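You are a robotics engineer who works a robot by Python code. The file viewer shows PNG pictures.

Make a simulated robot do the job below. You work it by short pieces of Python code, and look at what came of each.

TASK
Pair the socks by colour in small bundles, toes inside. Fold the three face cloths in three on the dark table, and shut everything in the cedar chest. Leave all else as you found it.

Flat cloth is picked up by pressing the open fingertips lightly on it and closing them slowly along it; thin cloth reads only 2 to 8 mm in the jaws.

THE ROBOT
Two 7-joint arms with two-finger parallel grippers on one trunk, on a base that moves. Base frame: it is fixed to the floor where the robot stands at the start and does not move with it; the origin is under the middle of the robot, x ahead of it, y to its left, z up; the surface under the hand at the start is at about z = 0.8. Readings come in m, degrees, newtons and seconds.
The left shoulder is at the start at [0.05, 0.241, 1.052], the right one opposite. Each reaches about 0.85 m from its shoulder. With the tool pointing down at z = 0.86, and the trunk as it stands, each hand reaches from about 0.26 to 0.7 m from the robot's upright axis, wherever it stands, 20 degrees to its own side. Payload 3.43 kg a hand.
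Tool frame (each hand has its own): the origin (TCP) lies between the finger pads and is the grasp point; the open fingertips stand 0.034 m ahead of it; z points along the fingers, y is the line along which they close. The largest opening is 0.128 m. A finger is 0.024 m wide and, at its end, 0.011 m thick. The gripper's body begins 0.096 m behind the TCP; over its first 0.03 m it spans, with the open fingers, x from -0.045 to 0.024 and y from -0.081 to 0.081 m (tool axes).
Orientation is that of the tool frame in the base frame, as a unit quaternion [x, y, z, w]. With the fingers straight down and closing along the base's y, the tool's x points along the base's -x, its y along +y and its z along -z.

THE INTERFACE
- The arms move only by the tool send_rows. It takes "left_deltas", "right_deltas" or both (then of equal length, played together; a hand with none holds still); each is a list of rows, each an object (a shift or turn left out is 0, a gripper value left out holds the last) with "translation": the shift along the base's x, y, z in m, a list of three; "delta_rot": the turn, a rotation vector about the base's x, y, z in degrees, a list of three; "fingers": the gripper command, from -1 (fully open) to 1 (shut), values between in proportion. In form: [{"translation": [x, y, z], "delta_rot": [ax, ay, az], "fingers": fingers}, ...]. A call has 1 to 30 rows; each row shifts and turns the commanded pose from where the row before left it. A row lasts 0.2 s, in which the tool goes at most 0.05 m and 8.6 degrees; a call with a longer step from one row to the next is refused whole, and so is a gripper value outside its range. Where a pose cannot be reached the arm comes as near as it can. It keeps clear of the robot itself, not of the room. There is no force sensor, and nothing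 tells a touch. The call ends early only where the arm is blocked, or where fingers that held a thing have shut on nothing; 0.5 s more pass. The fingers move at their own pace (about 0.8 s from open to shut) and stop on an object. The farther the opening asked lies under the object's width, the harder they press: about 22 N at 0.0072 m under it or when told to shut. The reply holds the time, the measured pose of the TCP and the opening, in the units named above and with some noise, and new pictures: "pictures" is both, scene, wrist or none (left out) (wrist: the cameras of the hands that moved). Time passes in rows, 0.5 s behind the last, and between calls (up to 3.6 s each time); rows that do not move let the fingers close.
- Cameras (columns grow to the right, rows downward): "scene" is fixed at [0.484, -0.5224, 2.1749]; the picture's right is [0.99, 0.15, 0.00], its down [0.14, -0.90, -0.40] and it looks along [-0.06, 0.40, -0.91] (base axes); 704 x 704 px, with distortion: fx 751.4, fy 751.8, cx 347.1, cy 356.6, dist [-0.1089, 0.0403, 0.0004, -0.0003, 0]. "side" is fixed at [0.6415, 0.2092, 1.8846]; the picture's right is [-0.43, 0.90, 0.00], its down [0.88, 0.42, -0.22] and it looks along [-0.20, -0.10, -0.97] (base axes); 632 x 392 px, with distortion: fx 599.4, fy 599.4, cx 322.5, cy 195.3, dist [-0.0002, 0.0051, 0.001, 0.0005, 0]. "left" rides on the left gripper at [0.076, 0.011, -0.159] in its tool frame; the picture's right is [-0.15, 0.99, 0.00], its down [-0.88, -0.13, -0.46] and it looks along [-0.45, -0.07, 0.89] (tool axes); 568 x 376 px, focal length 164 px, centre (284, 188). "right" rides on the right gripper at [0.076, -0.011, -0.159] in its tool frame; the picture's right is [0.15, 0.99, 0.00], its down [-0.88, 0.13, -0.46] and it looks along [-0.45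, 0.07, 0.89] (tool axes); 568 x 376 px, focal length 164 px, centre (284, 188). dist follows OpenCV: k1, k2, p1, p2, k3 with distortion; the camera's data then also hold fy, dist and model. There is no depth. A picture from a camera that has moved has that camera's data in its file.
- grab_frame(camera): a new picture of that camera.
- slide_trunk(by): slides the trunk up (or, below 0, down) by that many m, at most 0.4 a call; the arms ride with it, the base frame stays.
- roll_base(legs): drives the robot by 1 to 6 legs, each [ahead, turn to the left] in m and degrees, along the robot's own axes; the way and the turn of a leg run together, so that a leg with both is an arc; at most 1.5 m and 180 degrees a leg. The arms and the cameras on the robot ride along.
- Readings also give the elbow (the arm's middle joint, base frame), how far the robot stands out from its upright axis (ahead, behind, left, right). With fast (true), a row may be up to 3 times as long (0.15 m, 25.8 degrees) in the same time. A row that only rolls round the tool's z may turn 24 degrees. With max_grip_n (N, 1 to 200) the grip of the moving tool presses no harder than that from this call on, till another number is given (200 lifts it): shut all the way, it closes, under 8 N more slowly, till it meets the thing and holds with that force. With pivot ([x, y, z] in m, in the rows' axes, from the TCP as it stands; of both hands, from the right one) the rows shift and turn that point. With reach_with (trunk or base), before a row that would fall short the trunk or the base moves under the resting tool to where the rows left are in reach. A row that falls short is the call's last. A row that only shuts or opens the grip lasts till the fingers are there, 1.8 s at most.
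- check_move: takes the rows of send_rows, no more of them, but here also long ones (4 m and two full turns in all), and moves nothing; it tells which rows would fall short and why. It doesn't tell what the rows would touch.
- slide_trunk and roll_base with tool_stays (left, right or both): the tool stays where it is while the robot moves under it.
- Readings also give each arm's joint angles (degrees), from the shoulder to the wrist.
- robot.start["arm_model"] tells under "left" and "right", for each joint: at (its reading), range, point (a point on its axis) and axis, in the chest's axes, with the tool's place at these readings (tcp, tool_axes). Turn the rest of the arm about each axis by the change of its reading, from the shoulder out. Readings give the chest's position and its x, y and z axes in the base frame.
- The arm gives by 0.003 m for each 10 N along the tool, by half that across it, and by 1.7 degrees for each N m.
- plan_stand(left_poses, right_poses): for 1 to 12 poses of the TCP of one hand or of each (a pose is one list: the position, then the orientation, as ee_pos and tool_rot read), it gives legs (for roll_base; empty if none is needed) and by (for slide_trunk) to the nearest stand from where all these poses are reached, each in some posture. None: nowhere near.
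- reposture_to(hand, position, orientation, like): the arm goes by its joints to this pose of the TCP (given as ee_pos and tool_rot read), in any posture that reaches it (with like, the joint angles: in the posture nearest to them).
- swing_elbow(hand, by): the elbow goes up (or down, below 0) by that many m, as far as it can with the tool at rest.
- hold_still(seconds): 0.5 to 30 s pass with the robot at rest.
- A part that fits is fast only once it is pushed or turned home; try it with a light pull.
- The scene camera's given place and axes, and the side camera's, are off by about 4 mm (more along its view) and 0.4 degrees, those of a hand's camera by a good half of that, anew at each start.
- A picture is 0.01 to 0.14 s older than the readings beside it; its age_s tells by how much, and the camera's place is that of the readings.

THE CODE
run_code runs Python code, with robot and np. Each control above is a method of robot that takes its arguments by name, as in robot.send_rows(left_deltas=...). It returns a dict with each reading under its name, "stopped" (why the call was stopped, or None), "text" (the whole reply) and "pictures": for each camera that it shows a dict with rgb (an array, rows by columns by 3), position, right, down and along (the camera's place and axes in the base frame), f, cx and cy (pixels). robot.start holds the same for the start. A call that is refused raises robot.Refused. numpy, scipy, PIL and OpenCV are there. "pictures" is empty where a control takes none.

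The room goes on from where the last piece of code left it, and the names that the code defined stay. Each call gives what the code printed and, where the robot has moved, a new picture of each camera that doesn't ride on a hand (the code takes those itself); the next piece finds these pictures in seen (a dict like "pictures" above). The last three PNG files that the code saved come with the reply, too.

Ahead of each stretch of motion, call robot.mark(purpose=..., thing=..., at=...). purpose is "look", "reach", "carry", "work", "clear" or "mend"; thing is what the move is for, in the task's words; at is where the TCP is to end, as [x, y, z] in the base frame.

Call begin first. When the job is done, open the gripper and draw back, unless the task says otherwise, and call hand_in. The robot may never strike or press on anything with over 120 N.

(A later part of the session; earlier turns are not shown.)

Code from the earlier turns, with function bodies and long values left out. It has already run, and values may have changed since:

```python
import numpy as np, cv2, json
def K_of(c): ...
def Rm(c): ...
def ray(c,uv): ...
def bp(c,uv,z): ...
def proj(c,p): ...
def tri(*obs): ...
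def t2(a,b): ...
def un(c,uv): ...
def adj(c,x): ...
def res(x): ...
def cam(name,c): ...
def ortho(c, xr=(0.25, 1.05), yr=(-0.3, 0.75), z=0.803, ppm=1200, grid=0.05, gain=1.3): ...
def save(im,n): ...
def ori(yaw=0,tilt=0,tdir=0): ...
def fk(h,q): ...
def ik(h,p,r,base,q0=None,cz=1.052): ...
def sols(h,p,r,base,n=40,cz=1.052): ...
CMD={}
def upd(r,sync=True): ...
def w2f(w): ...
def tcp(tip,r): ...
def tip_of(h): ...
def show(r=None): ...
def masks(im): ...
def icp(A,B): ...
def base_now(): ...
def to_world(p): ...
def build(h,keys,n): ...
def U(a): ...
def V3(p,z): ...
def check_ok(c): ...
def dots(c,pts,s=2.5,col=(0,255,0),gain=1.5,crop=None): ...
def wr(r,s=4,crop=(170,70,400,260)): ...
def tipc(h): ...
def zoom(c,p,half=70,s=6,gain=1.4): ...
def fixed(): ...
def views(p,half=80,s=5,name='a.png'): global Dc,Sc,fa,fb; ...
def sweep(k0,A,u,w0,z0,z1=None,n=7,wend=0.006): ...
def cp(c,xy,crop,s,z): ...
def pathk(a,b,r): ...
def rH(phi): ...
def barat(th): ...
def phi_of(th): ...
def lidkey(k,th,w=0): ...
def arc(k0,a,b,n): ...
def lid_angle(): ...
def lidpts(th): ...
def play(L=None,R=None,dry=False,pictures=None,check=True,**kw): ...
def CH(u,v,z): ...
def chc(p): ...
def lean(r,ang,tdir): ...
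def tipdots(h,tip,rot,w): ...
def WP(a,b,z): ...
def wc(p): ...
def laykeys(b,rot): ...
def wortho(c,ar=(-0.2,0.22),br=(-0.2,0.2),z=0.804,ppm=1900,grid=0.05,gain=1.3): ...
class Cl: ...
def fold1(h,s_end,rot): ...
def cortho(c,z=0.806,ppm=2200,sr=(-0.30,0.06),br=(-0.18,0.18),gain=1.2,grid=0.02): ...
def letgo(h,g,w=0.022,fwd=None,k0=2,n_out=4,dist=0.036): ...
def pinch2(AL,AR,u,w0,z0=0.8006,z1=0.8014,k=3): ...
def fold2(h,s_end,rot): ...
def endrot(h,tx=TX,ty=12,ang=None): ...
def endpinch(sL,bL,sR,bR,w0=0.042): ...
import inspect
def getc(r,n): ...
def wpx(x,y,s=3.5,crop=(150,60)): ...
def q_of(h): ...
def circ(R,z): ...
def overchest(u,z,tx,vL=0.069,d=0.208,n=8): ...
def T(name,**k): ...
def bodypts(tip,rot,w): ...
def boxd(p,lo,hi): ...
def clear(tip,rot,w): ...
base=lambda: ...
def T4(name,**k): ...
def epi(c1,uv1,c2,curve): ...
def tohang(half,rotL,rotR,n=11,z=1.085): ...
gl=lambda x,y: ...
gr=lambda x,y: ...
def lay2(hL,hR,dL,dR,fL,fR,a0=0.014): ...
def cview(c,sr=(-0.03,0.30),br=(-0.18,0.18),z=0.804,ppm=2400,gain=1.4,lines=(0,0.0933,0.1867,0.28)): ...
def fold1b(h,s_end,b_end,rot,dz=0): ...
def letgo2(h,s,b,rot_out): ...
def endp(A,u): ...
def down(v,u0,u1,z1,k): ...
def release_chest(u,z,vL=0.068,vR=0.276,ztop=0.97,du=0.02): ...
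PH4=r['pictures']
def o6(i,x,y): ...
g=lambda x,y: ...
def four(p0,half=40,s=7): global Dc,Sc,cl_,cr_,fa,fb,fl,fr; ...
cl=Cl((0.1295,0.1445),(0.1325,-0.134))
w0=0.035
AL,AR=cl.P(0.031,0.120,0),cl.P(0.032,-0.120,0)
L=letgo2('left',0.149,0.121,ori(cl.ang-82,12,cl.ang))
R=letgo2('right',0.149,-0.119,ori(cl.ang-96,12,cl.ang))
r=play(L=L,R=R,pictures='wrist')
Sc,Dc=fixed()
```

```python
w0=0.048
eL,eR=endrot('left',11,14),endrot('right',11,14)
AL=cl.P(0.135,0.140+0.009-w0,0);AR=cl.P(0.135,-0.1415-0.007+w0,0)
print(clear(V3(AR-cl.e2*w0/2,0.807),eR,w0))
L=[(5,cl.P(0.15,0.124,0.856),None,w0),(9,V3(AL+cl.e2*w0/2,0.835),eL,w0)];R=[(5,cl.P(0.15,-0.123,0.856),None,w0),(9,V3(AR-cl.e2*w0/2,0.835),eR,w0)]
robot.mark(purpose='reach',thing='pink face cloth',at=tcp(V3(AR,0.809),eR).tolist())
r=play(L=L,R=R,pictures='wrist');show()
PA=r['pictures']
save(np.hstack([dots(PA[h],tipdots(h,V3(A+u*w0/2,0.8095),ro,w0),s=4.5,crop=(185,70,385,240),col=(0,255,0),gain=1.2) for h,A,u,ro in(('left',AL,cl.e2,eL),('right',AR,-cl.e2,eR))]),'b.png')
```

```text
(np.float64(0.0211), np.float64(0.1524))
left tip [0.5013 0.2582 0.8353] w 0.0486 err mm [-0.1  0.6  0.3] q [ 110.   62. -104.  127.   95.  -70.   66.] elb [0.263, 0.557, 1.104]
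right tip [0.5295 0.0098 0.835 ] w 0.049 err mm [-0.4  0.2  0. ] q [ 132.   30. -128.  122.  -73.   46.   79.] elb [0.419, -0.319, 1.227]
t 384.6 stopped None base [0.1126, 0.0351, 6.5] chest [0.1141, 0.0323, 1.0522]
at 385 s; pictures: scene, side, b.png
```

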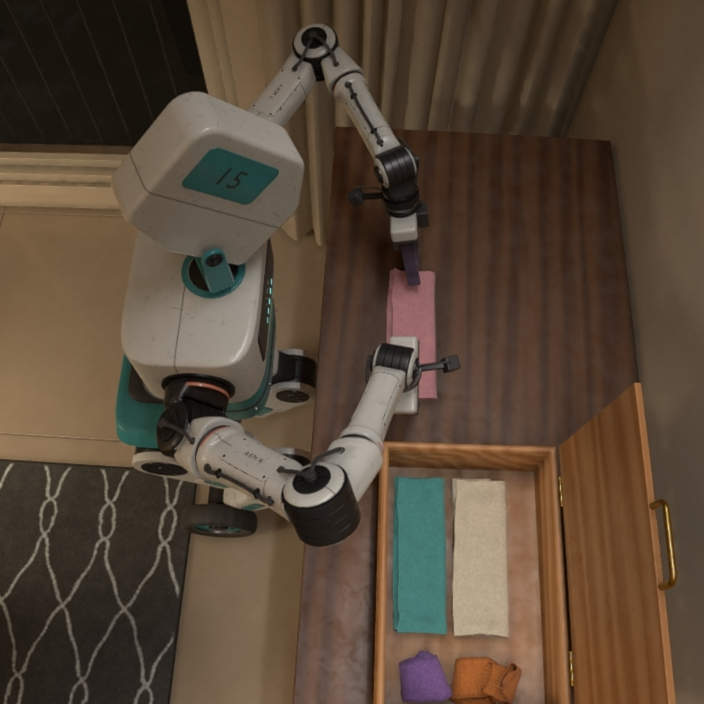

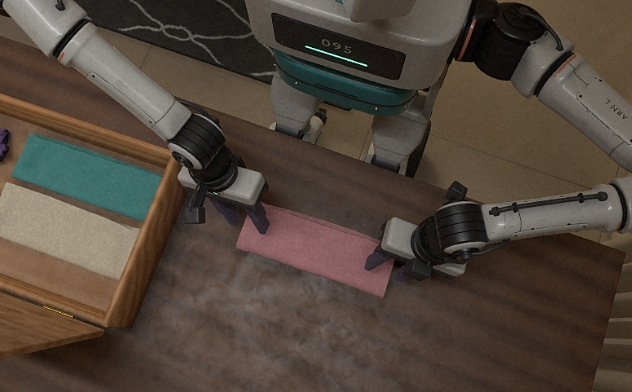

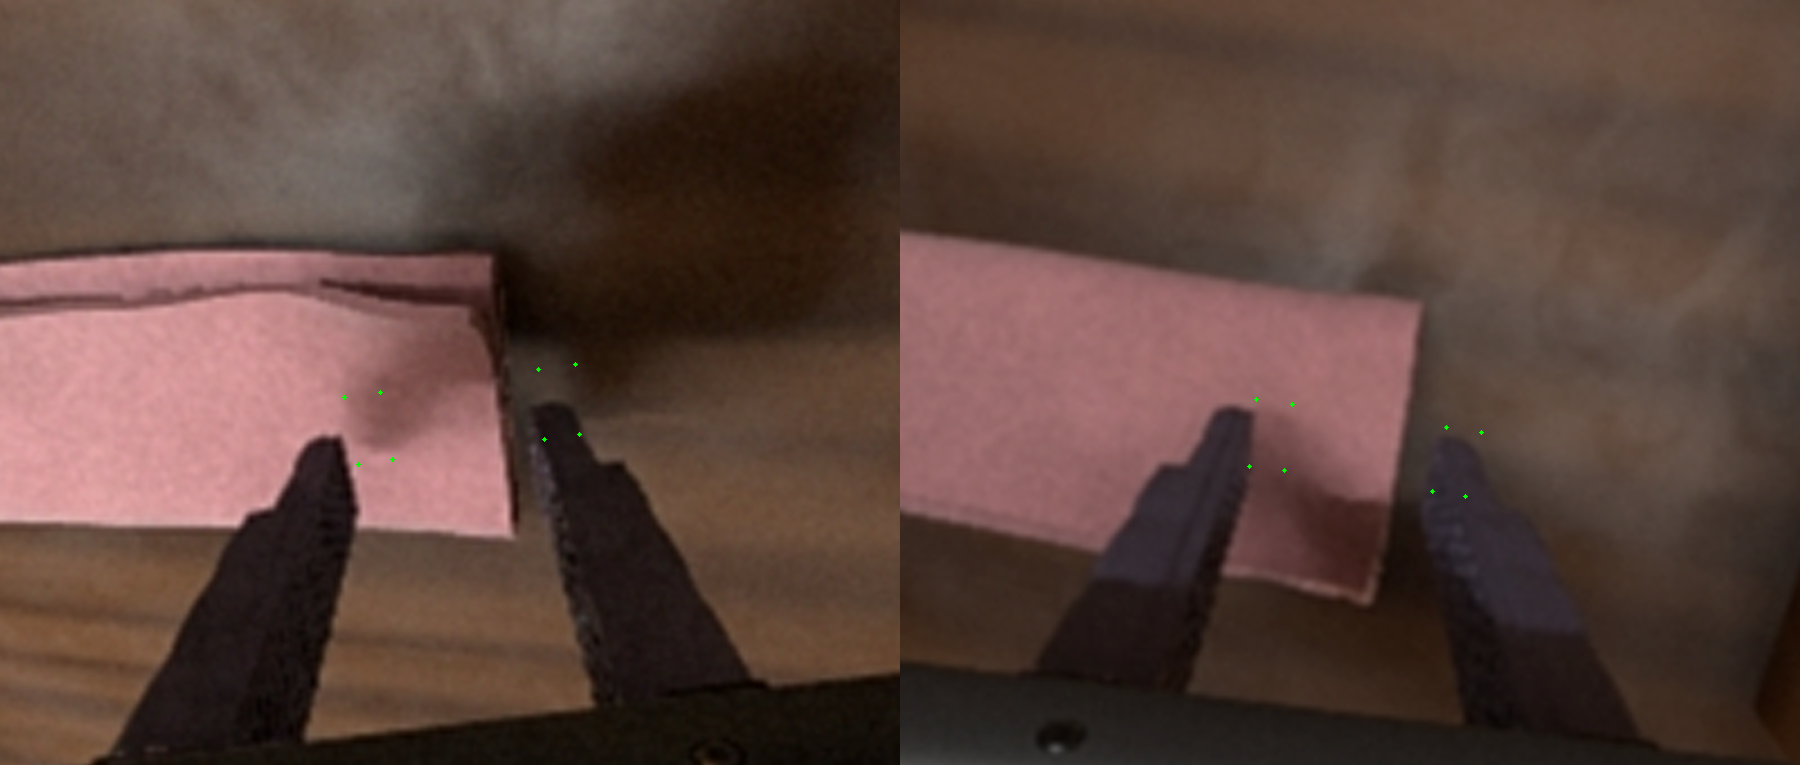

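```python
AL=cl.P(0.1355,0.140+0.008-w0,0);AR=cl.P(0.1355,-0.1415-0.005+w0,0)
r=play(L=endp(AL,cl.e2),R=endp(AR,-cl.e2),pictures='wrist');show()
save(wr(r,s=4.5,crop=(185,70,385,240)),'b.png')
views(cl.P(0.135,0,0.81),half=90,s=4.5)
```

```text
left tip [0.503  0.2364 0.8099] w 0.0112 err mm [-0.3  0.2  0.9] q [ 108.   57. -107.  127.   91.  -66.   71.] elb [0.284, 0.546, 1.103]
right tip [0.5262 0.0324 0.8098] w 0.0116 err mm [-0.8  0.5  0.8] q [ 126.   26. -126.  121.  -80.   44.   87.] elb [0.44, -0.298, 1.211]
t 387.8 stopped None base [0.1126, 0.0351, 6.5] chest [0.1138, 0.0323, 1.0521]
at 388 s; pictures: scene, side, b.png, a.png
```

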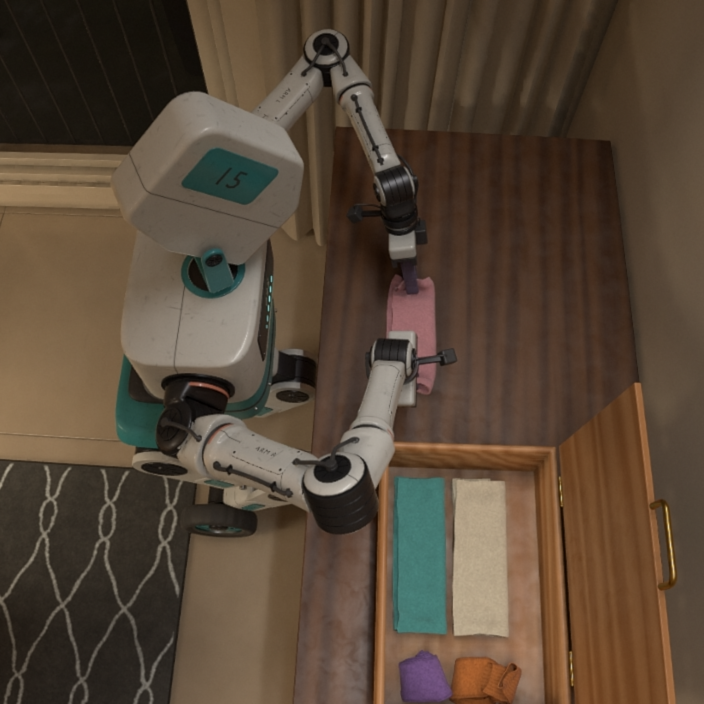

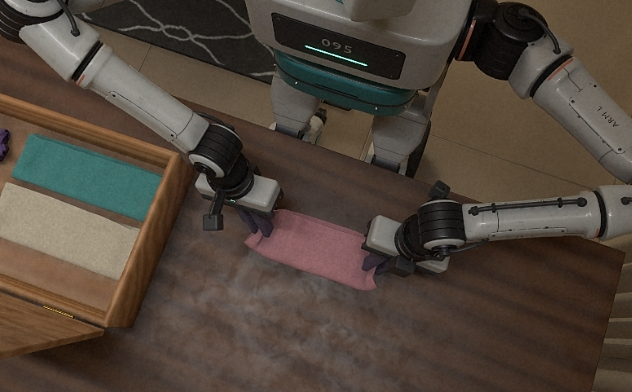

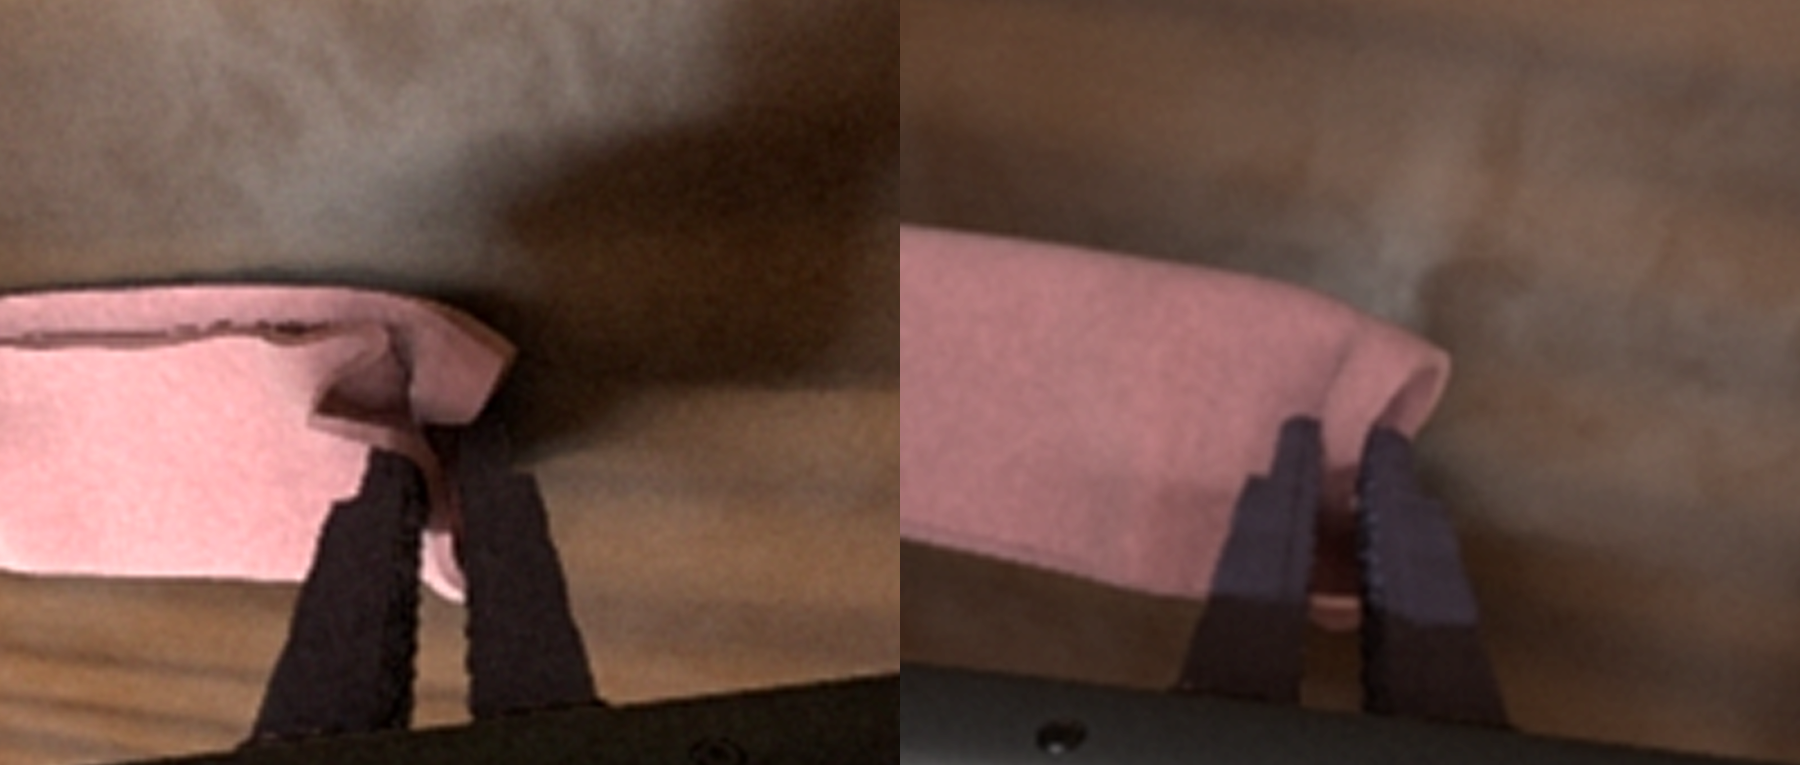

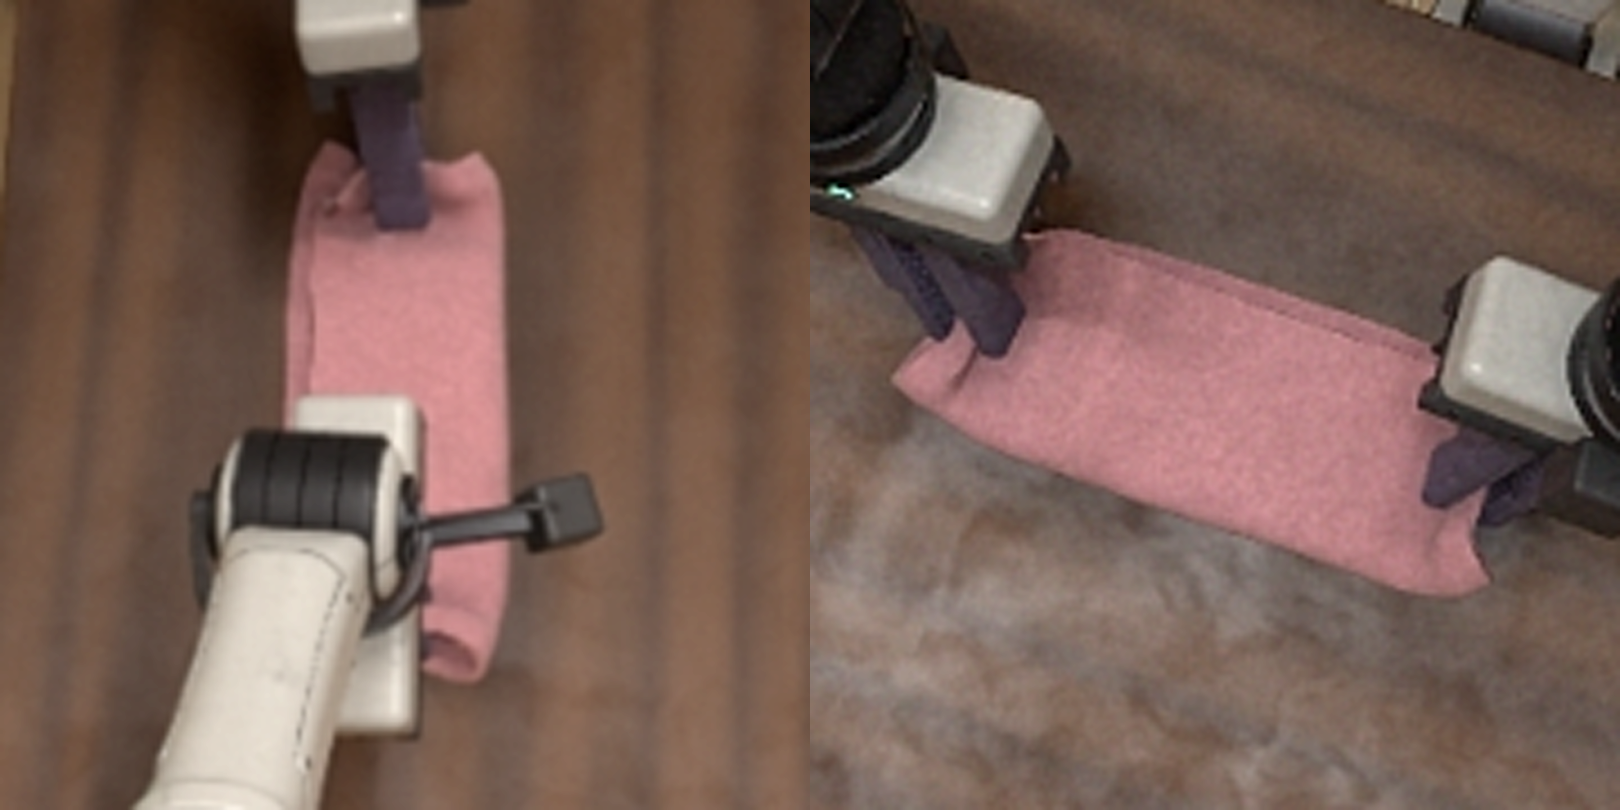

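```python
gL3=tipc('left').copy();gR3=tipc('right').copy();dspan=np.linalg.norm(gL3-gR3);print(dspan)
sh=cl.e1*0.025
pL=V3(gL3+sh,0.99);pR=V3(gR3+sh,0.99)
robot.mark(purpose='carry',thing='pink face cloth',at=tcp(CH(0.075,0.069,0.84),endrot('left',10,0,6.5)).tolist())
r=play(L=[(2,V3(gL3,0.828),None,0),(5,V3(pL-sh*0.5,0.92),None,0),(8,pL,endrot('left',11,3),0)],R=[(2,V3(gR3,0.829),None,0),(5,V3(pR-sh*0.5,0.92),None,0),(8,pR,endrot('right',11,3),0)],pictures='wrist');show()
views((pL+pR)/2,half=110,s=4)
save(wr(r,s=2.6,crop=(60,60,410,260)),'b.png')
save(cortho(Sc,z=0.822) if 'z' in inspect.signature(cortho).parameters else cortho(Sc),'c.png')
```

```text
0.2055
left tip [0.5279 0.2389 0.9907] w 0.0105 err mm [-0.2  0.1  0.7] q [126.  42. -96. 107. 112. -92.  65.] elb [0.311, 0.493, 1.193]
right tip [0.5509 0.0351 0.9906] w 0.0112 err mm [-0.8  0.1  0.6] q [ 139.   20. -112.   98.  -54.   77.   68.] elb [0.401, -0.268, 1.272]
t 389.8 stopped None base [0.1126, 0.0351, 6.5] chest [0.114, 0.0323, 1.0525]
at 390 s; pictures: scene, side, a.png, b.png, c.png
```

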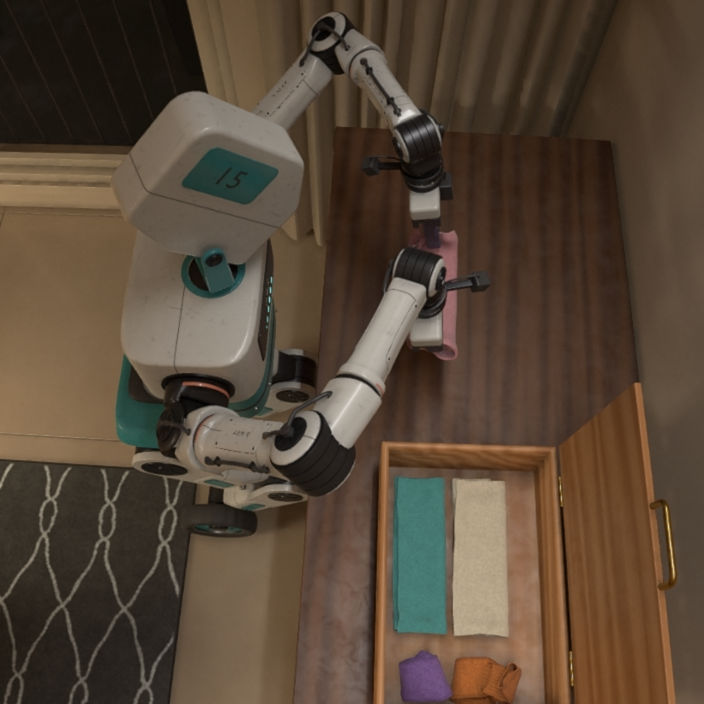

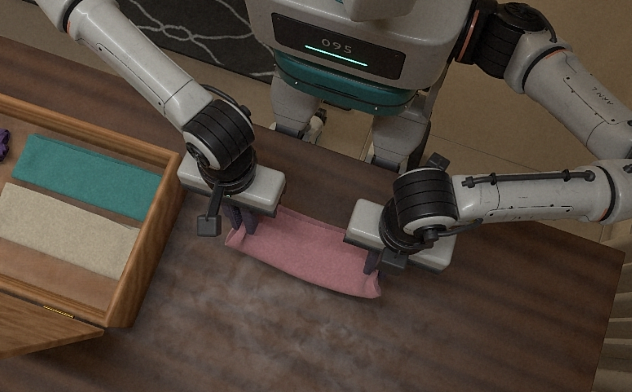

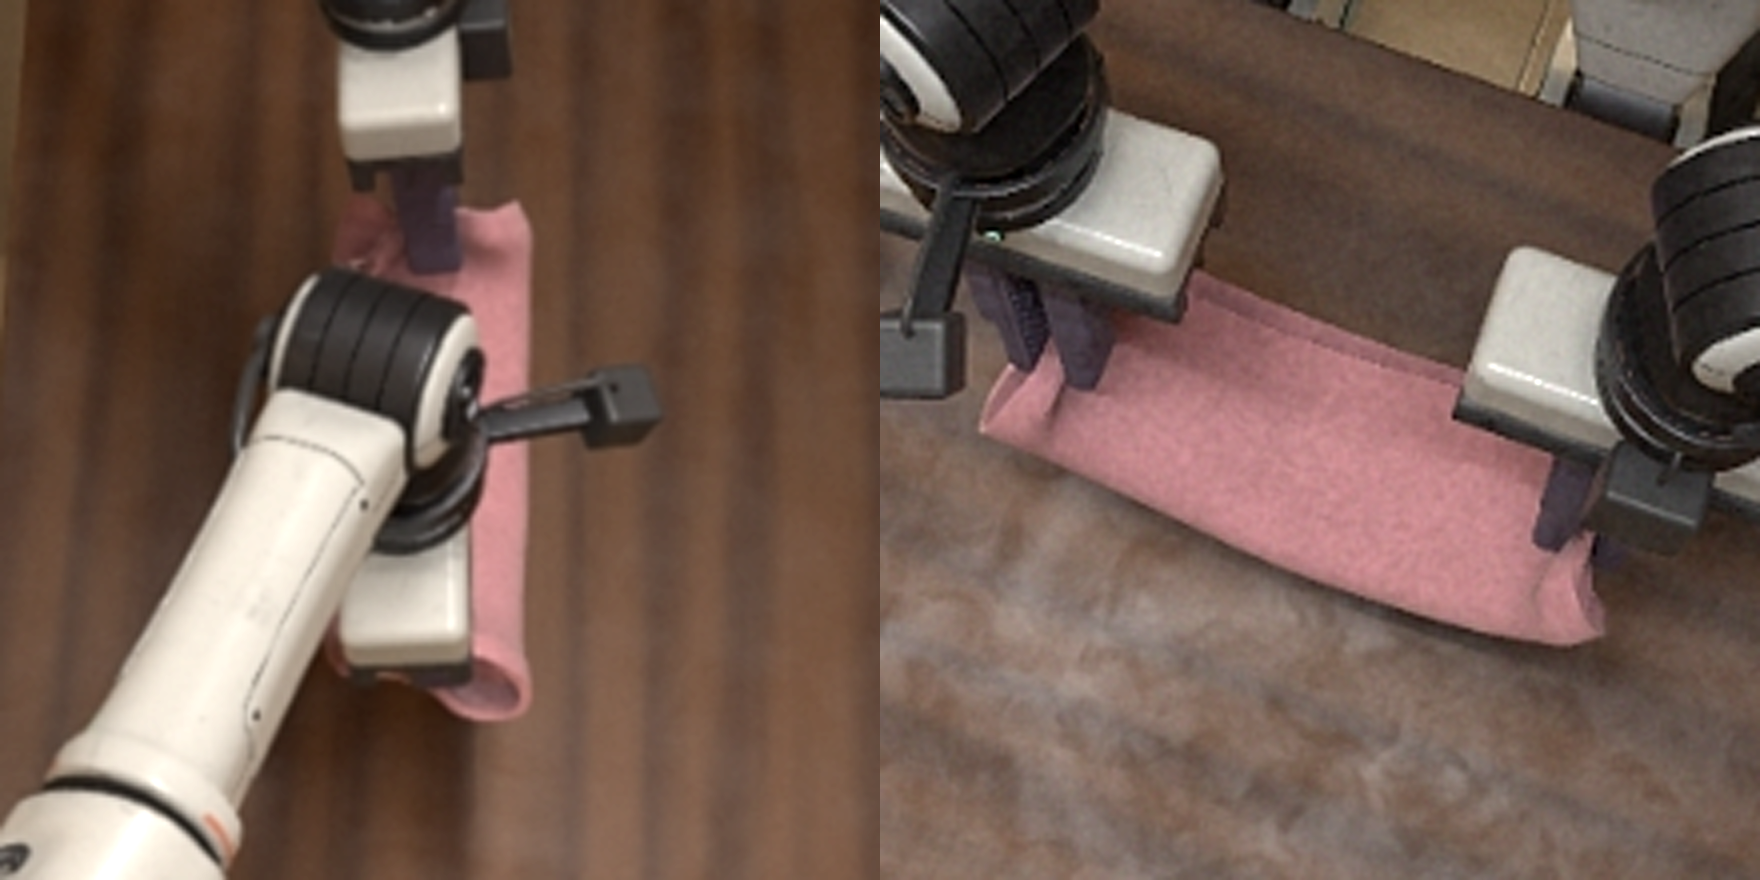

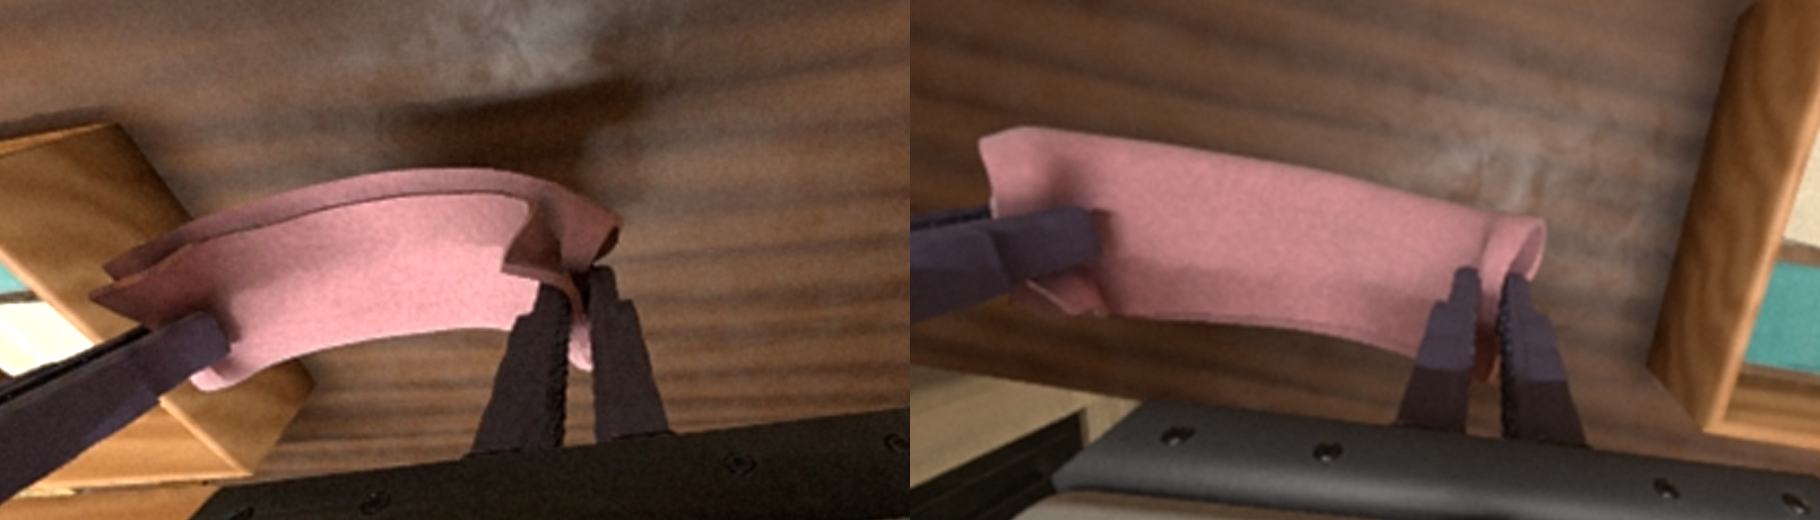

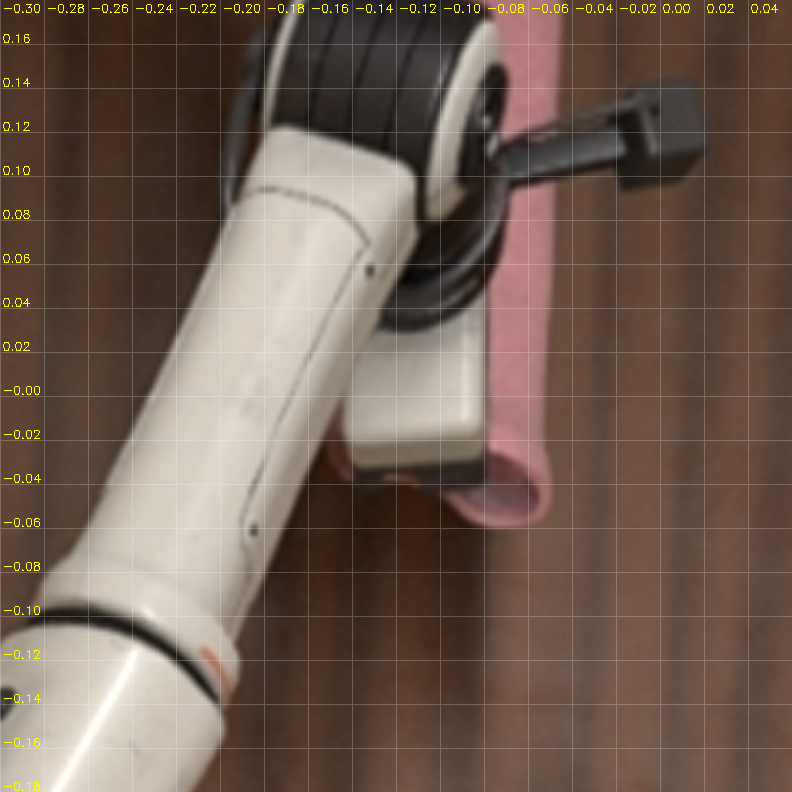

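```python
robot.mark(purpose='carry',thing='pink face cloth',at=tcp(CH(0.182,0.069,0.85),endrot('left',14,0,6.5)).tolist())
r=upd(robot.roll_base(legs=[[0,-27]]));show()
L,R=overchest(0.165,0.982,14,vL=0.0695,d=0.2055,n=9)
L+=down(0.0695,0.165,0.184,0.848,9);R+=down(0.275,0.165,0.184,0.848,9)
r=play(L=L,R=R,pictures='wrist');show()
views(CH(0.16,0.17,0.83),half=110,s=4)
save(wr(r,s=2.6,crop=(60,60,410,260)),'b.png')
```

```text
left tip [0.5773 0.0293 0.9902] w 0.0099 err mm [0. 0. 0.] q [126.  42. -96. 107. 112. -92.  65.] elb [0.4991, 0.353, 1.194]
right tip [ 0.5043 -0.1627  0.9898] w 0.0109 err mm [0. 0. 0.] q [ 139.   20. -112.   98.  -54.   77.   68.] elb [0.234, -0.366, 1.271]
t 391.8 stopped None base [0.1154, 0.0305, -20.5] chest [0.1142, 0.0326, 1.0525]
left tip [ 0.6744 -0.182   0.8483] w 0.0088 err mm [-0.3 -0.1  0.3] q [ 105.   -5. -108.   52.  100.  -83.   82.] elb [0.509, 0.094, 1.127]
right tip [ 0.6979 -0.3865  0.848 ] w 0.0112 err mm [-0.1 -0.4  0. ] q [ 102.   15. -110.   37.  -66.   75.   -8.] elb [0.334, -0.376, 1.108]
t 395.6 stopped None base [0.1154, 0.0304, -20.6] chest [0.1141, 0.0324, 1.0529]
at 396 s; pictures: scene, side, a.png, b.png
```

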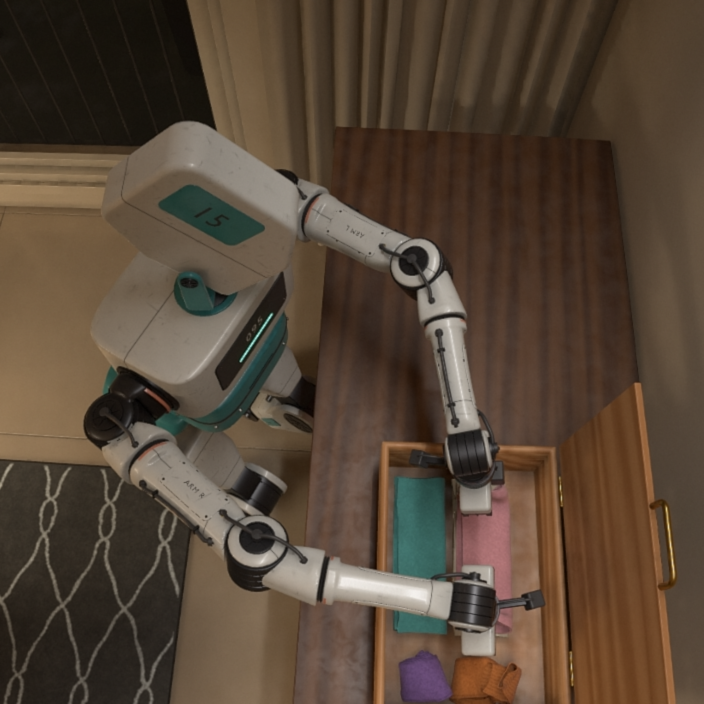

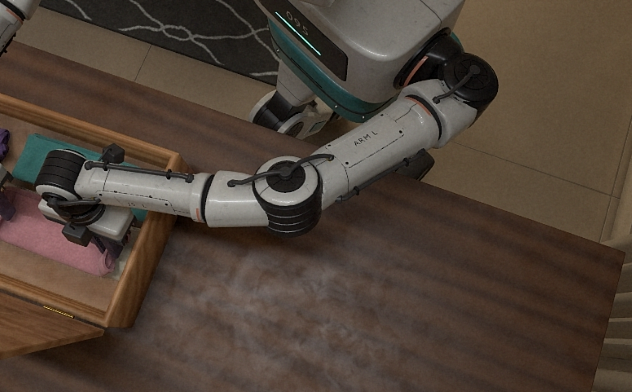

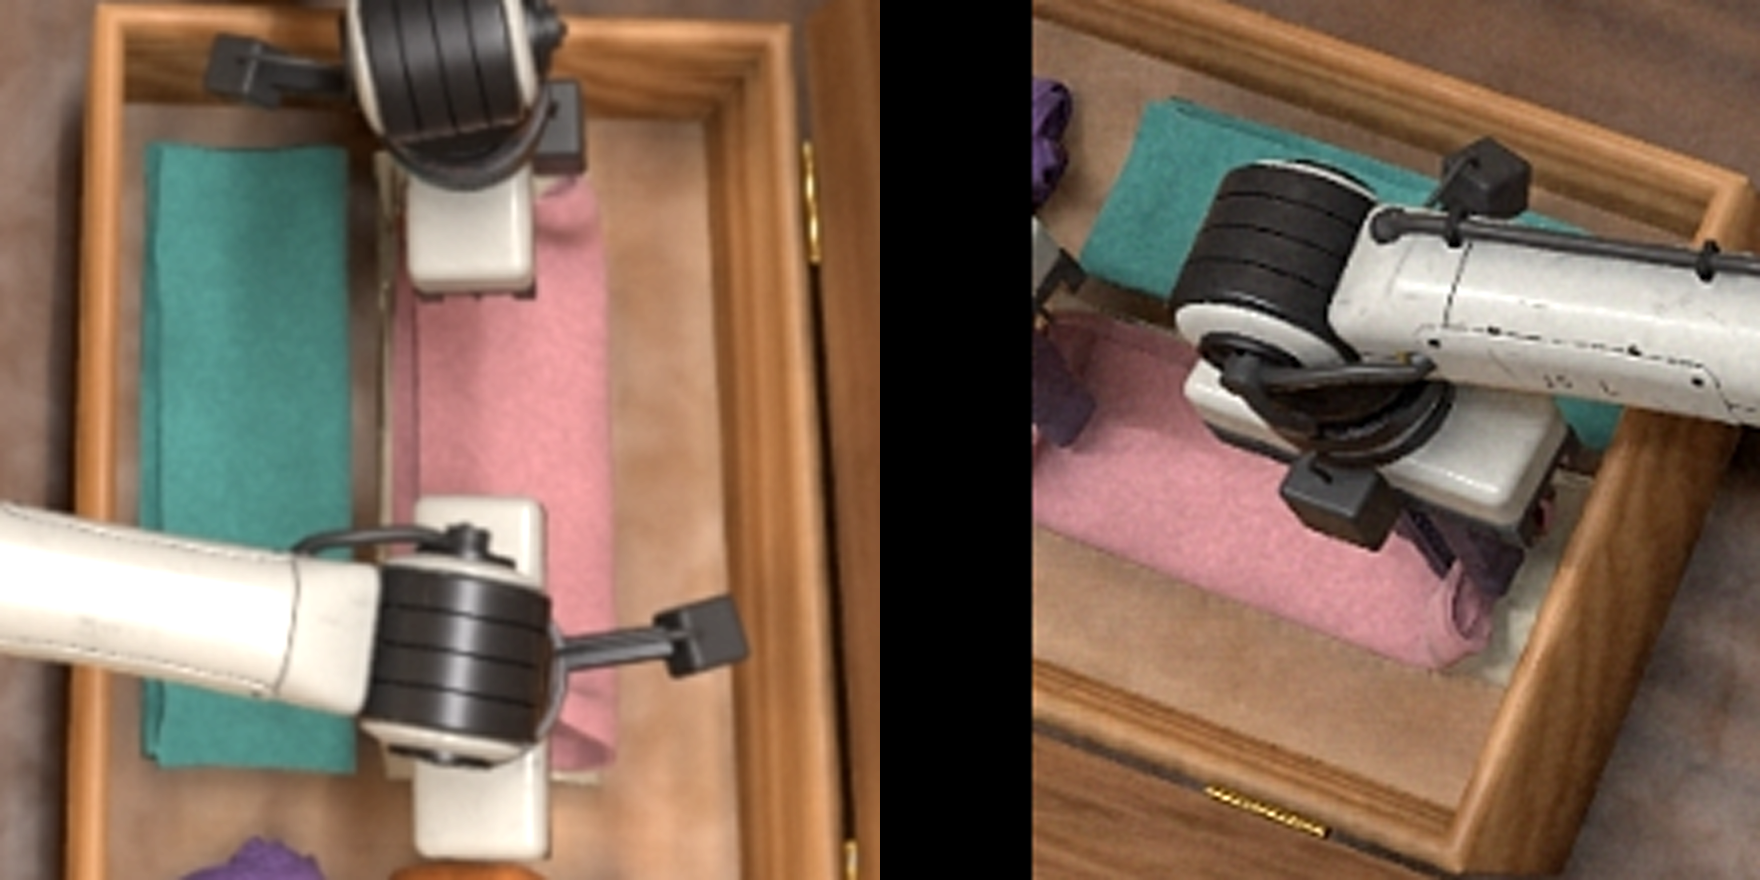

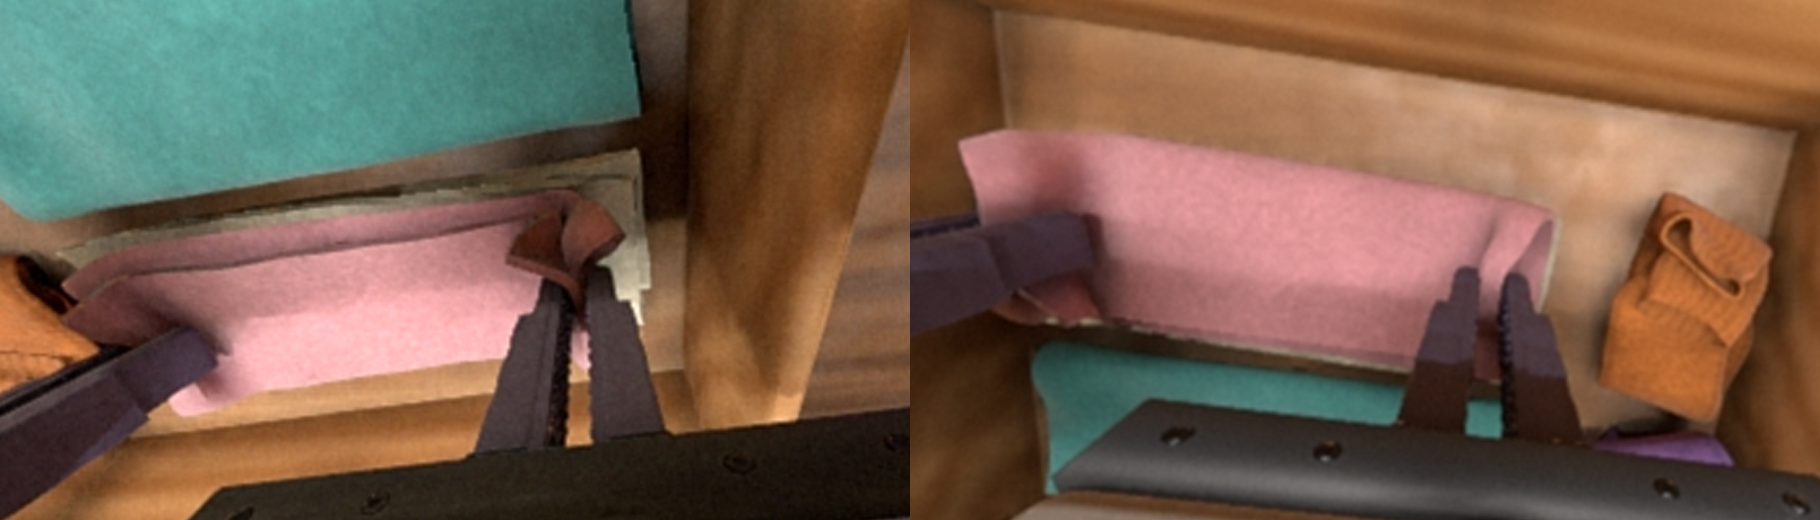

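```python
u,z,vL,vR=0.184,0.848,0.0695,0.275
L=[(1,CH(u,vL-0.003,z),None,0.018),(3,CH(u,vL-0.011,z),None,0.030),(5,CH(u-0.002,vL-0.017,z+0.012),None,0.028),(7,CH(u-0.01,vL-0.016,z+0.05),None,0.028),(10,CH(u-0.035,vL-0.010,0.97),None,0.03)]
R=[(1,CH(u,vR+0.003,z),None,0.02),(3,CH(u,vR+0.013,z),None,0.036),(5,CH(u-0.002,vR+0.023,z+0.012),None,0.036),(7,CH(u-0.01,vR+0.023,z+0.05),None,0.036),(10,CH(u-0.035,vR+0.016,0.97),None,0.036)]
robot.mark(purpose='clear',thing='pink face cloth',at=tcp(L[-1][1],CMD['left'][1]).tolist())
r=play(L=L,R=R,pictures='wrist');show()
PH5=r['pictures']
views(CH(0.16,0.17,0.83),half=110,s=4)
save(np.vstack([dots(PH5['left'],None,s=3.6,crop=(30,40,400,230),gain=1.1),dots(PH5['right'],None,s=3.6,crop=(80,30,450,220),gain=1.3)]),'b.png')
```

```text
left tip [ 0.6381 -0.1764  0.9698] w 0.0299 err mm [-0.7 -0.4 -0.2] q [ 118.   -5. -103.   52.  107.  -94.   82.] elb [0.486, 0.102, 1.192]
right tip [ 0.6649 -0.4058  0.9703] w 0.0354 err mm [-0.1  0.1  0.3] q [ 114.   18. -111.   36.  -61.   87.  -11.] elb [0.31, -0.38, 1.168]
t 398.1 stopped None base [0.1154, 0.0304, -20.6] chest [0.1142, 0.0323, 1.052]
at 398 s; pictures: scene, side, a.png, b.png
```

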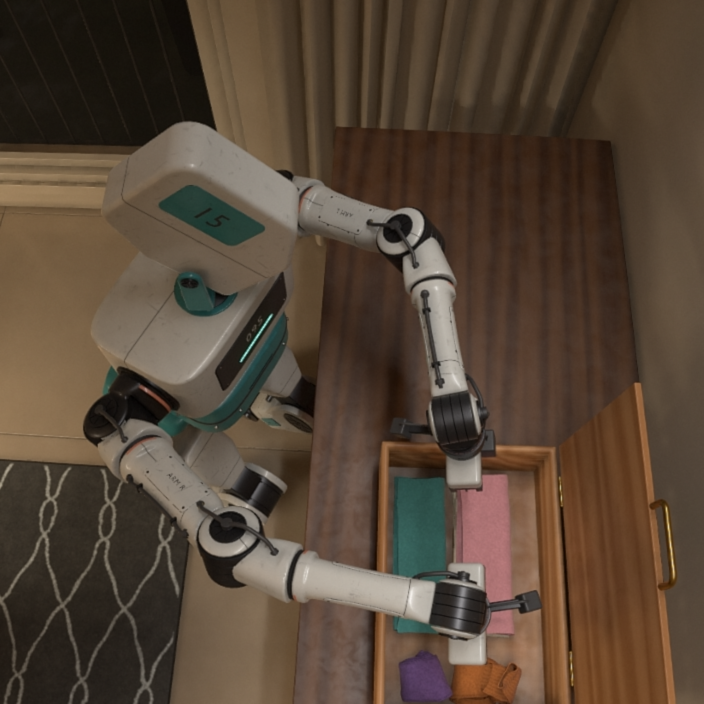

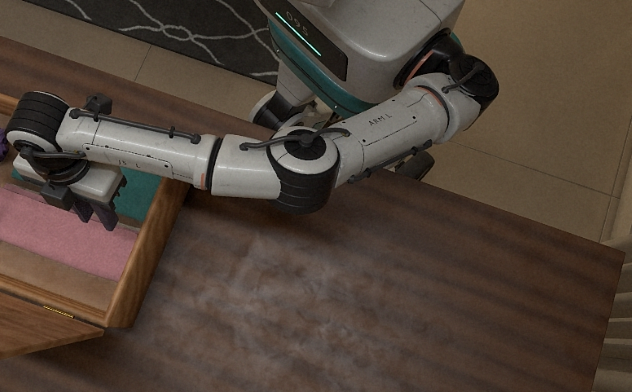

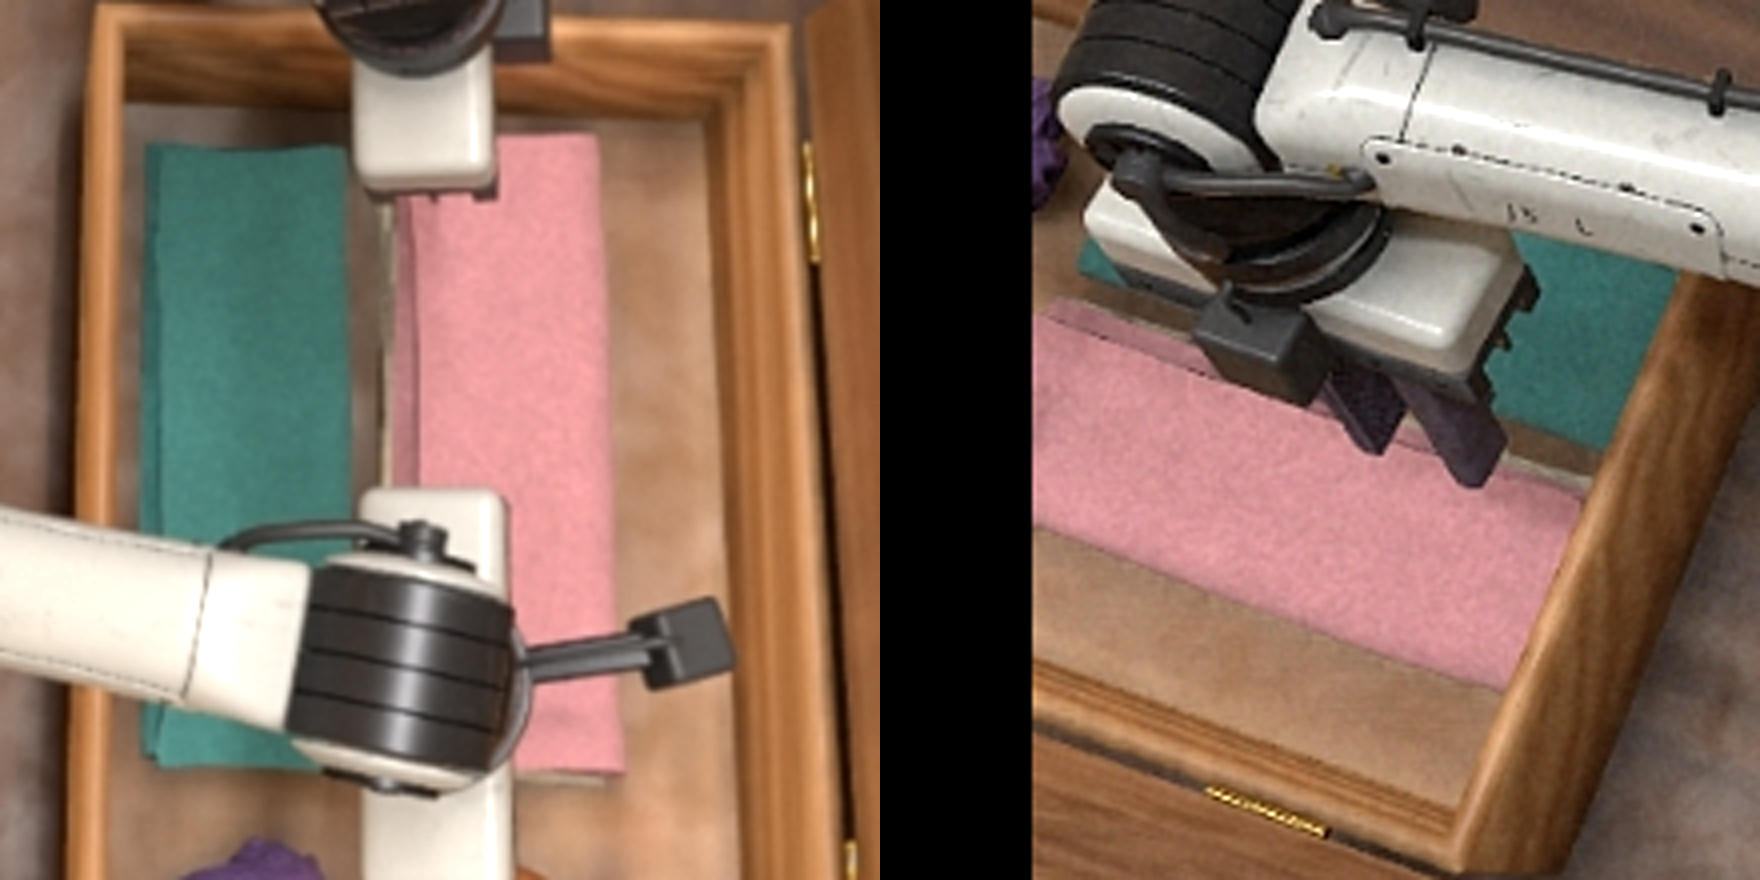

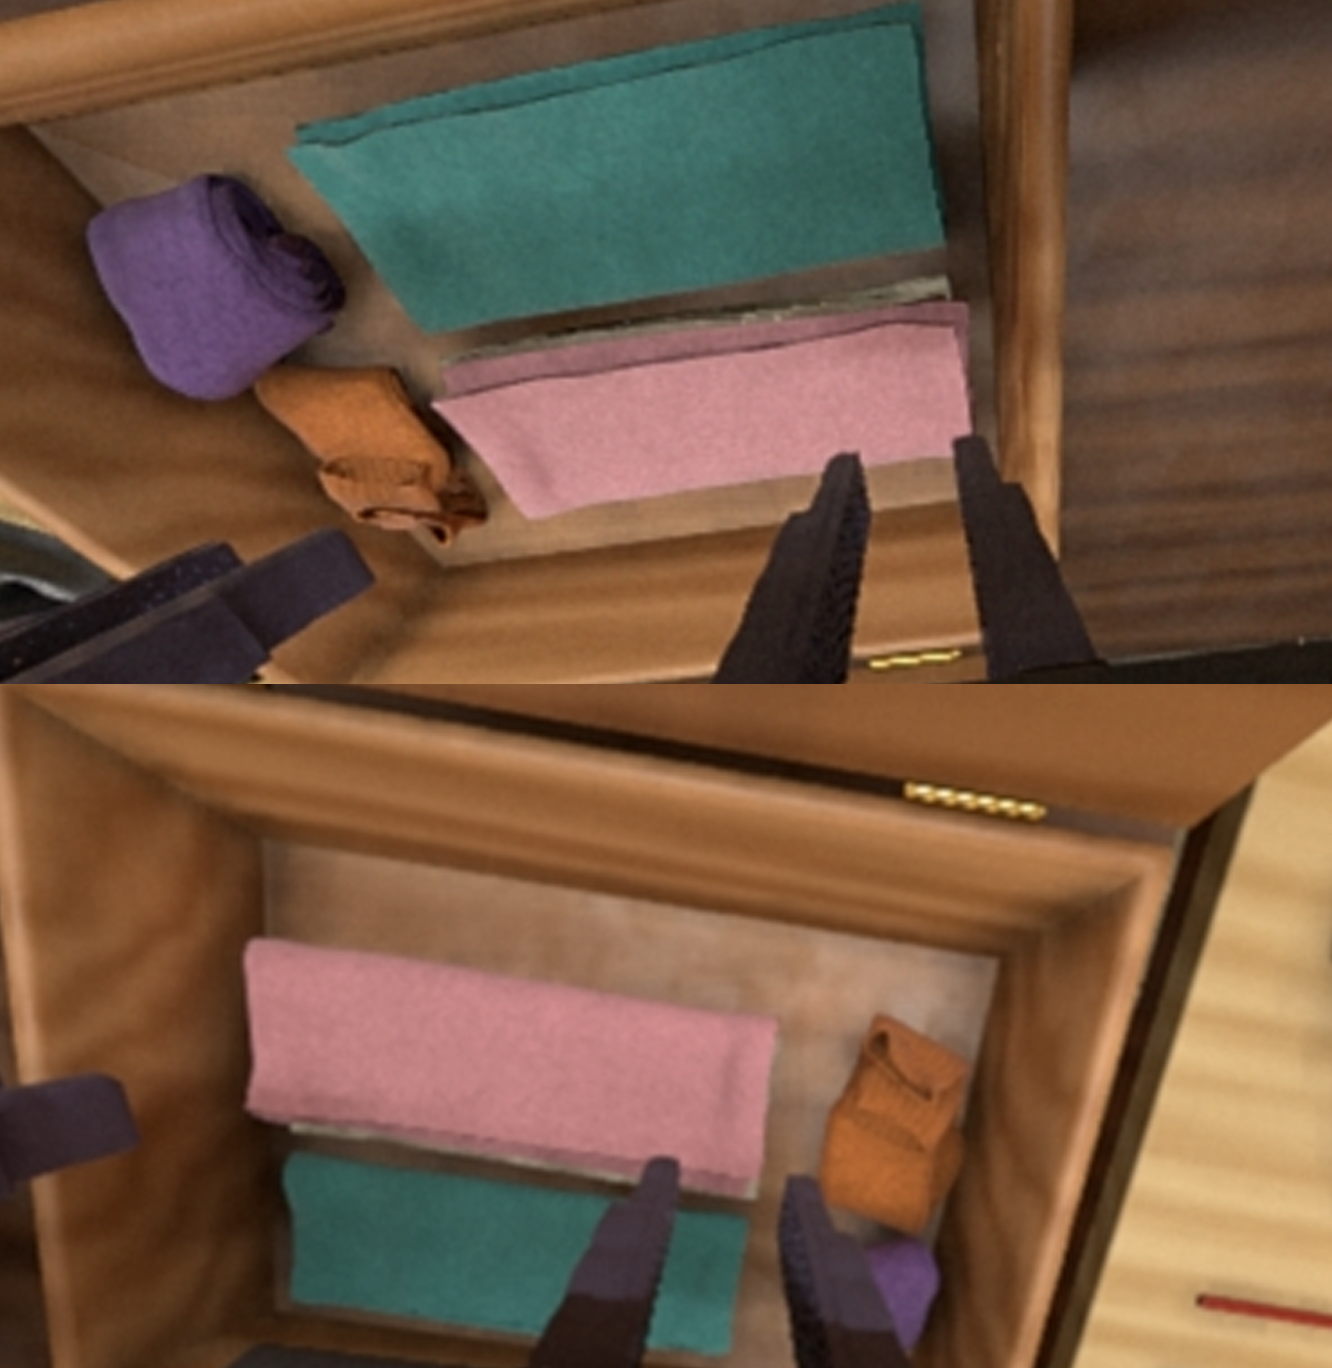

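```python
po=[0.71,-0.49,0.83]
cr2=robot.grab_frame(camera='right')['pictures']['right']
def mean_frame(n,k=6):
    c=robot.grab_frame(camera=n)['pictures'][n];acc=c['rgb'].astype(float)
    for i in range(k-1): acc+=robot.grab_frame(camera=n)['pictures'][n]['rgb']
    c=dict(c);c['rgb']=(acc/k).astype('u1');return c
a,fa=zoom(Sc,po,50,8,1.5);b,fr=zoom(cr2,po,40,10,1.5);c,fl=zoom(PH5['left'],po,40,10,1.4);d,_=zoom(PH4['right'],po,40,10,1.5)
save(np.vstack([np.hstack([a,b]),np.hstack([c,d])]),'a.png')
```

```text
at 398 s; pictures: a.png
```

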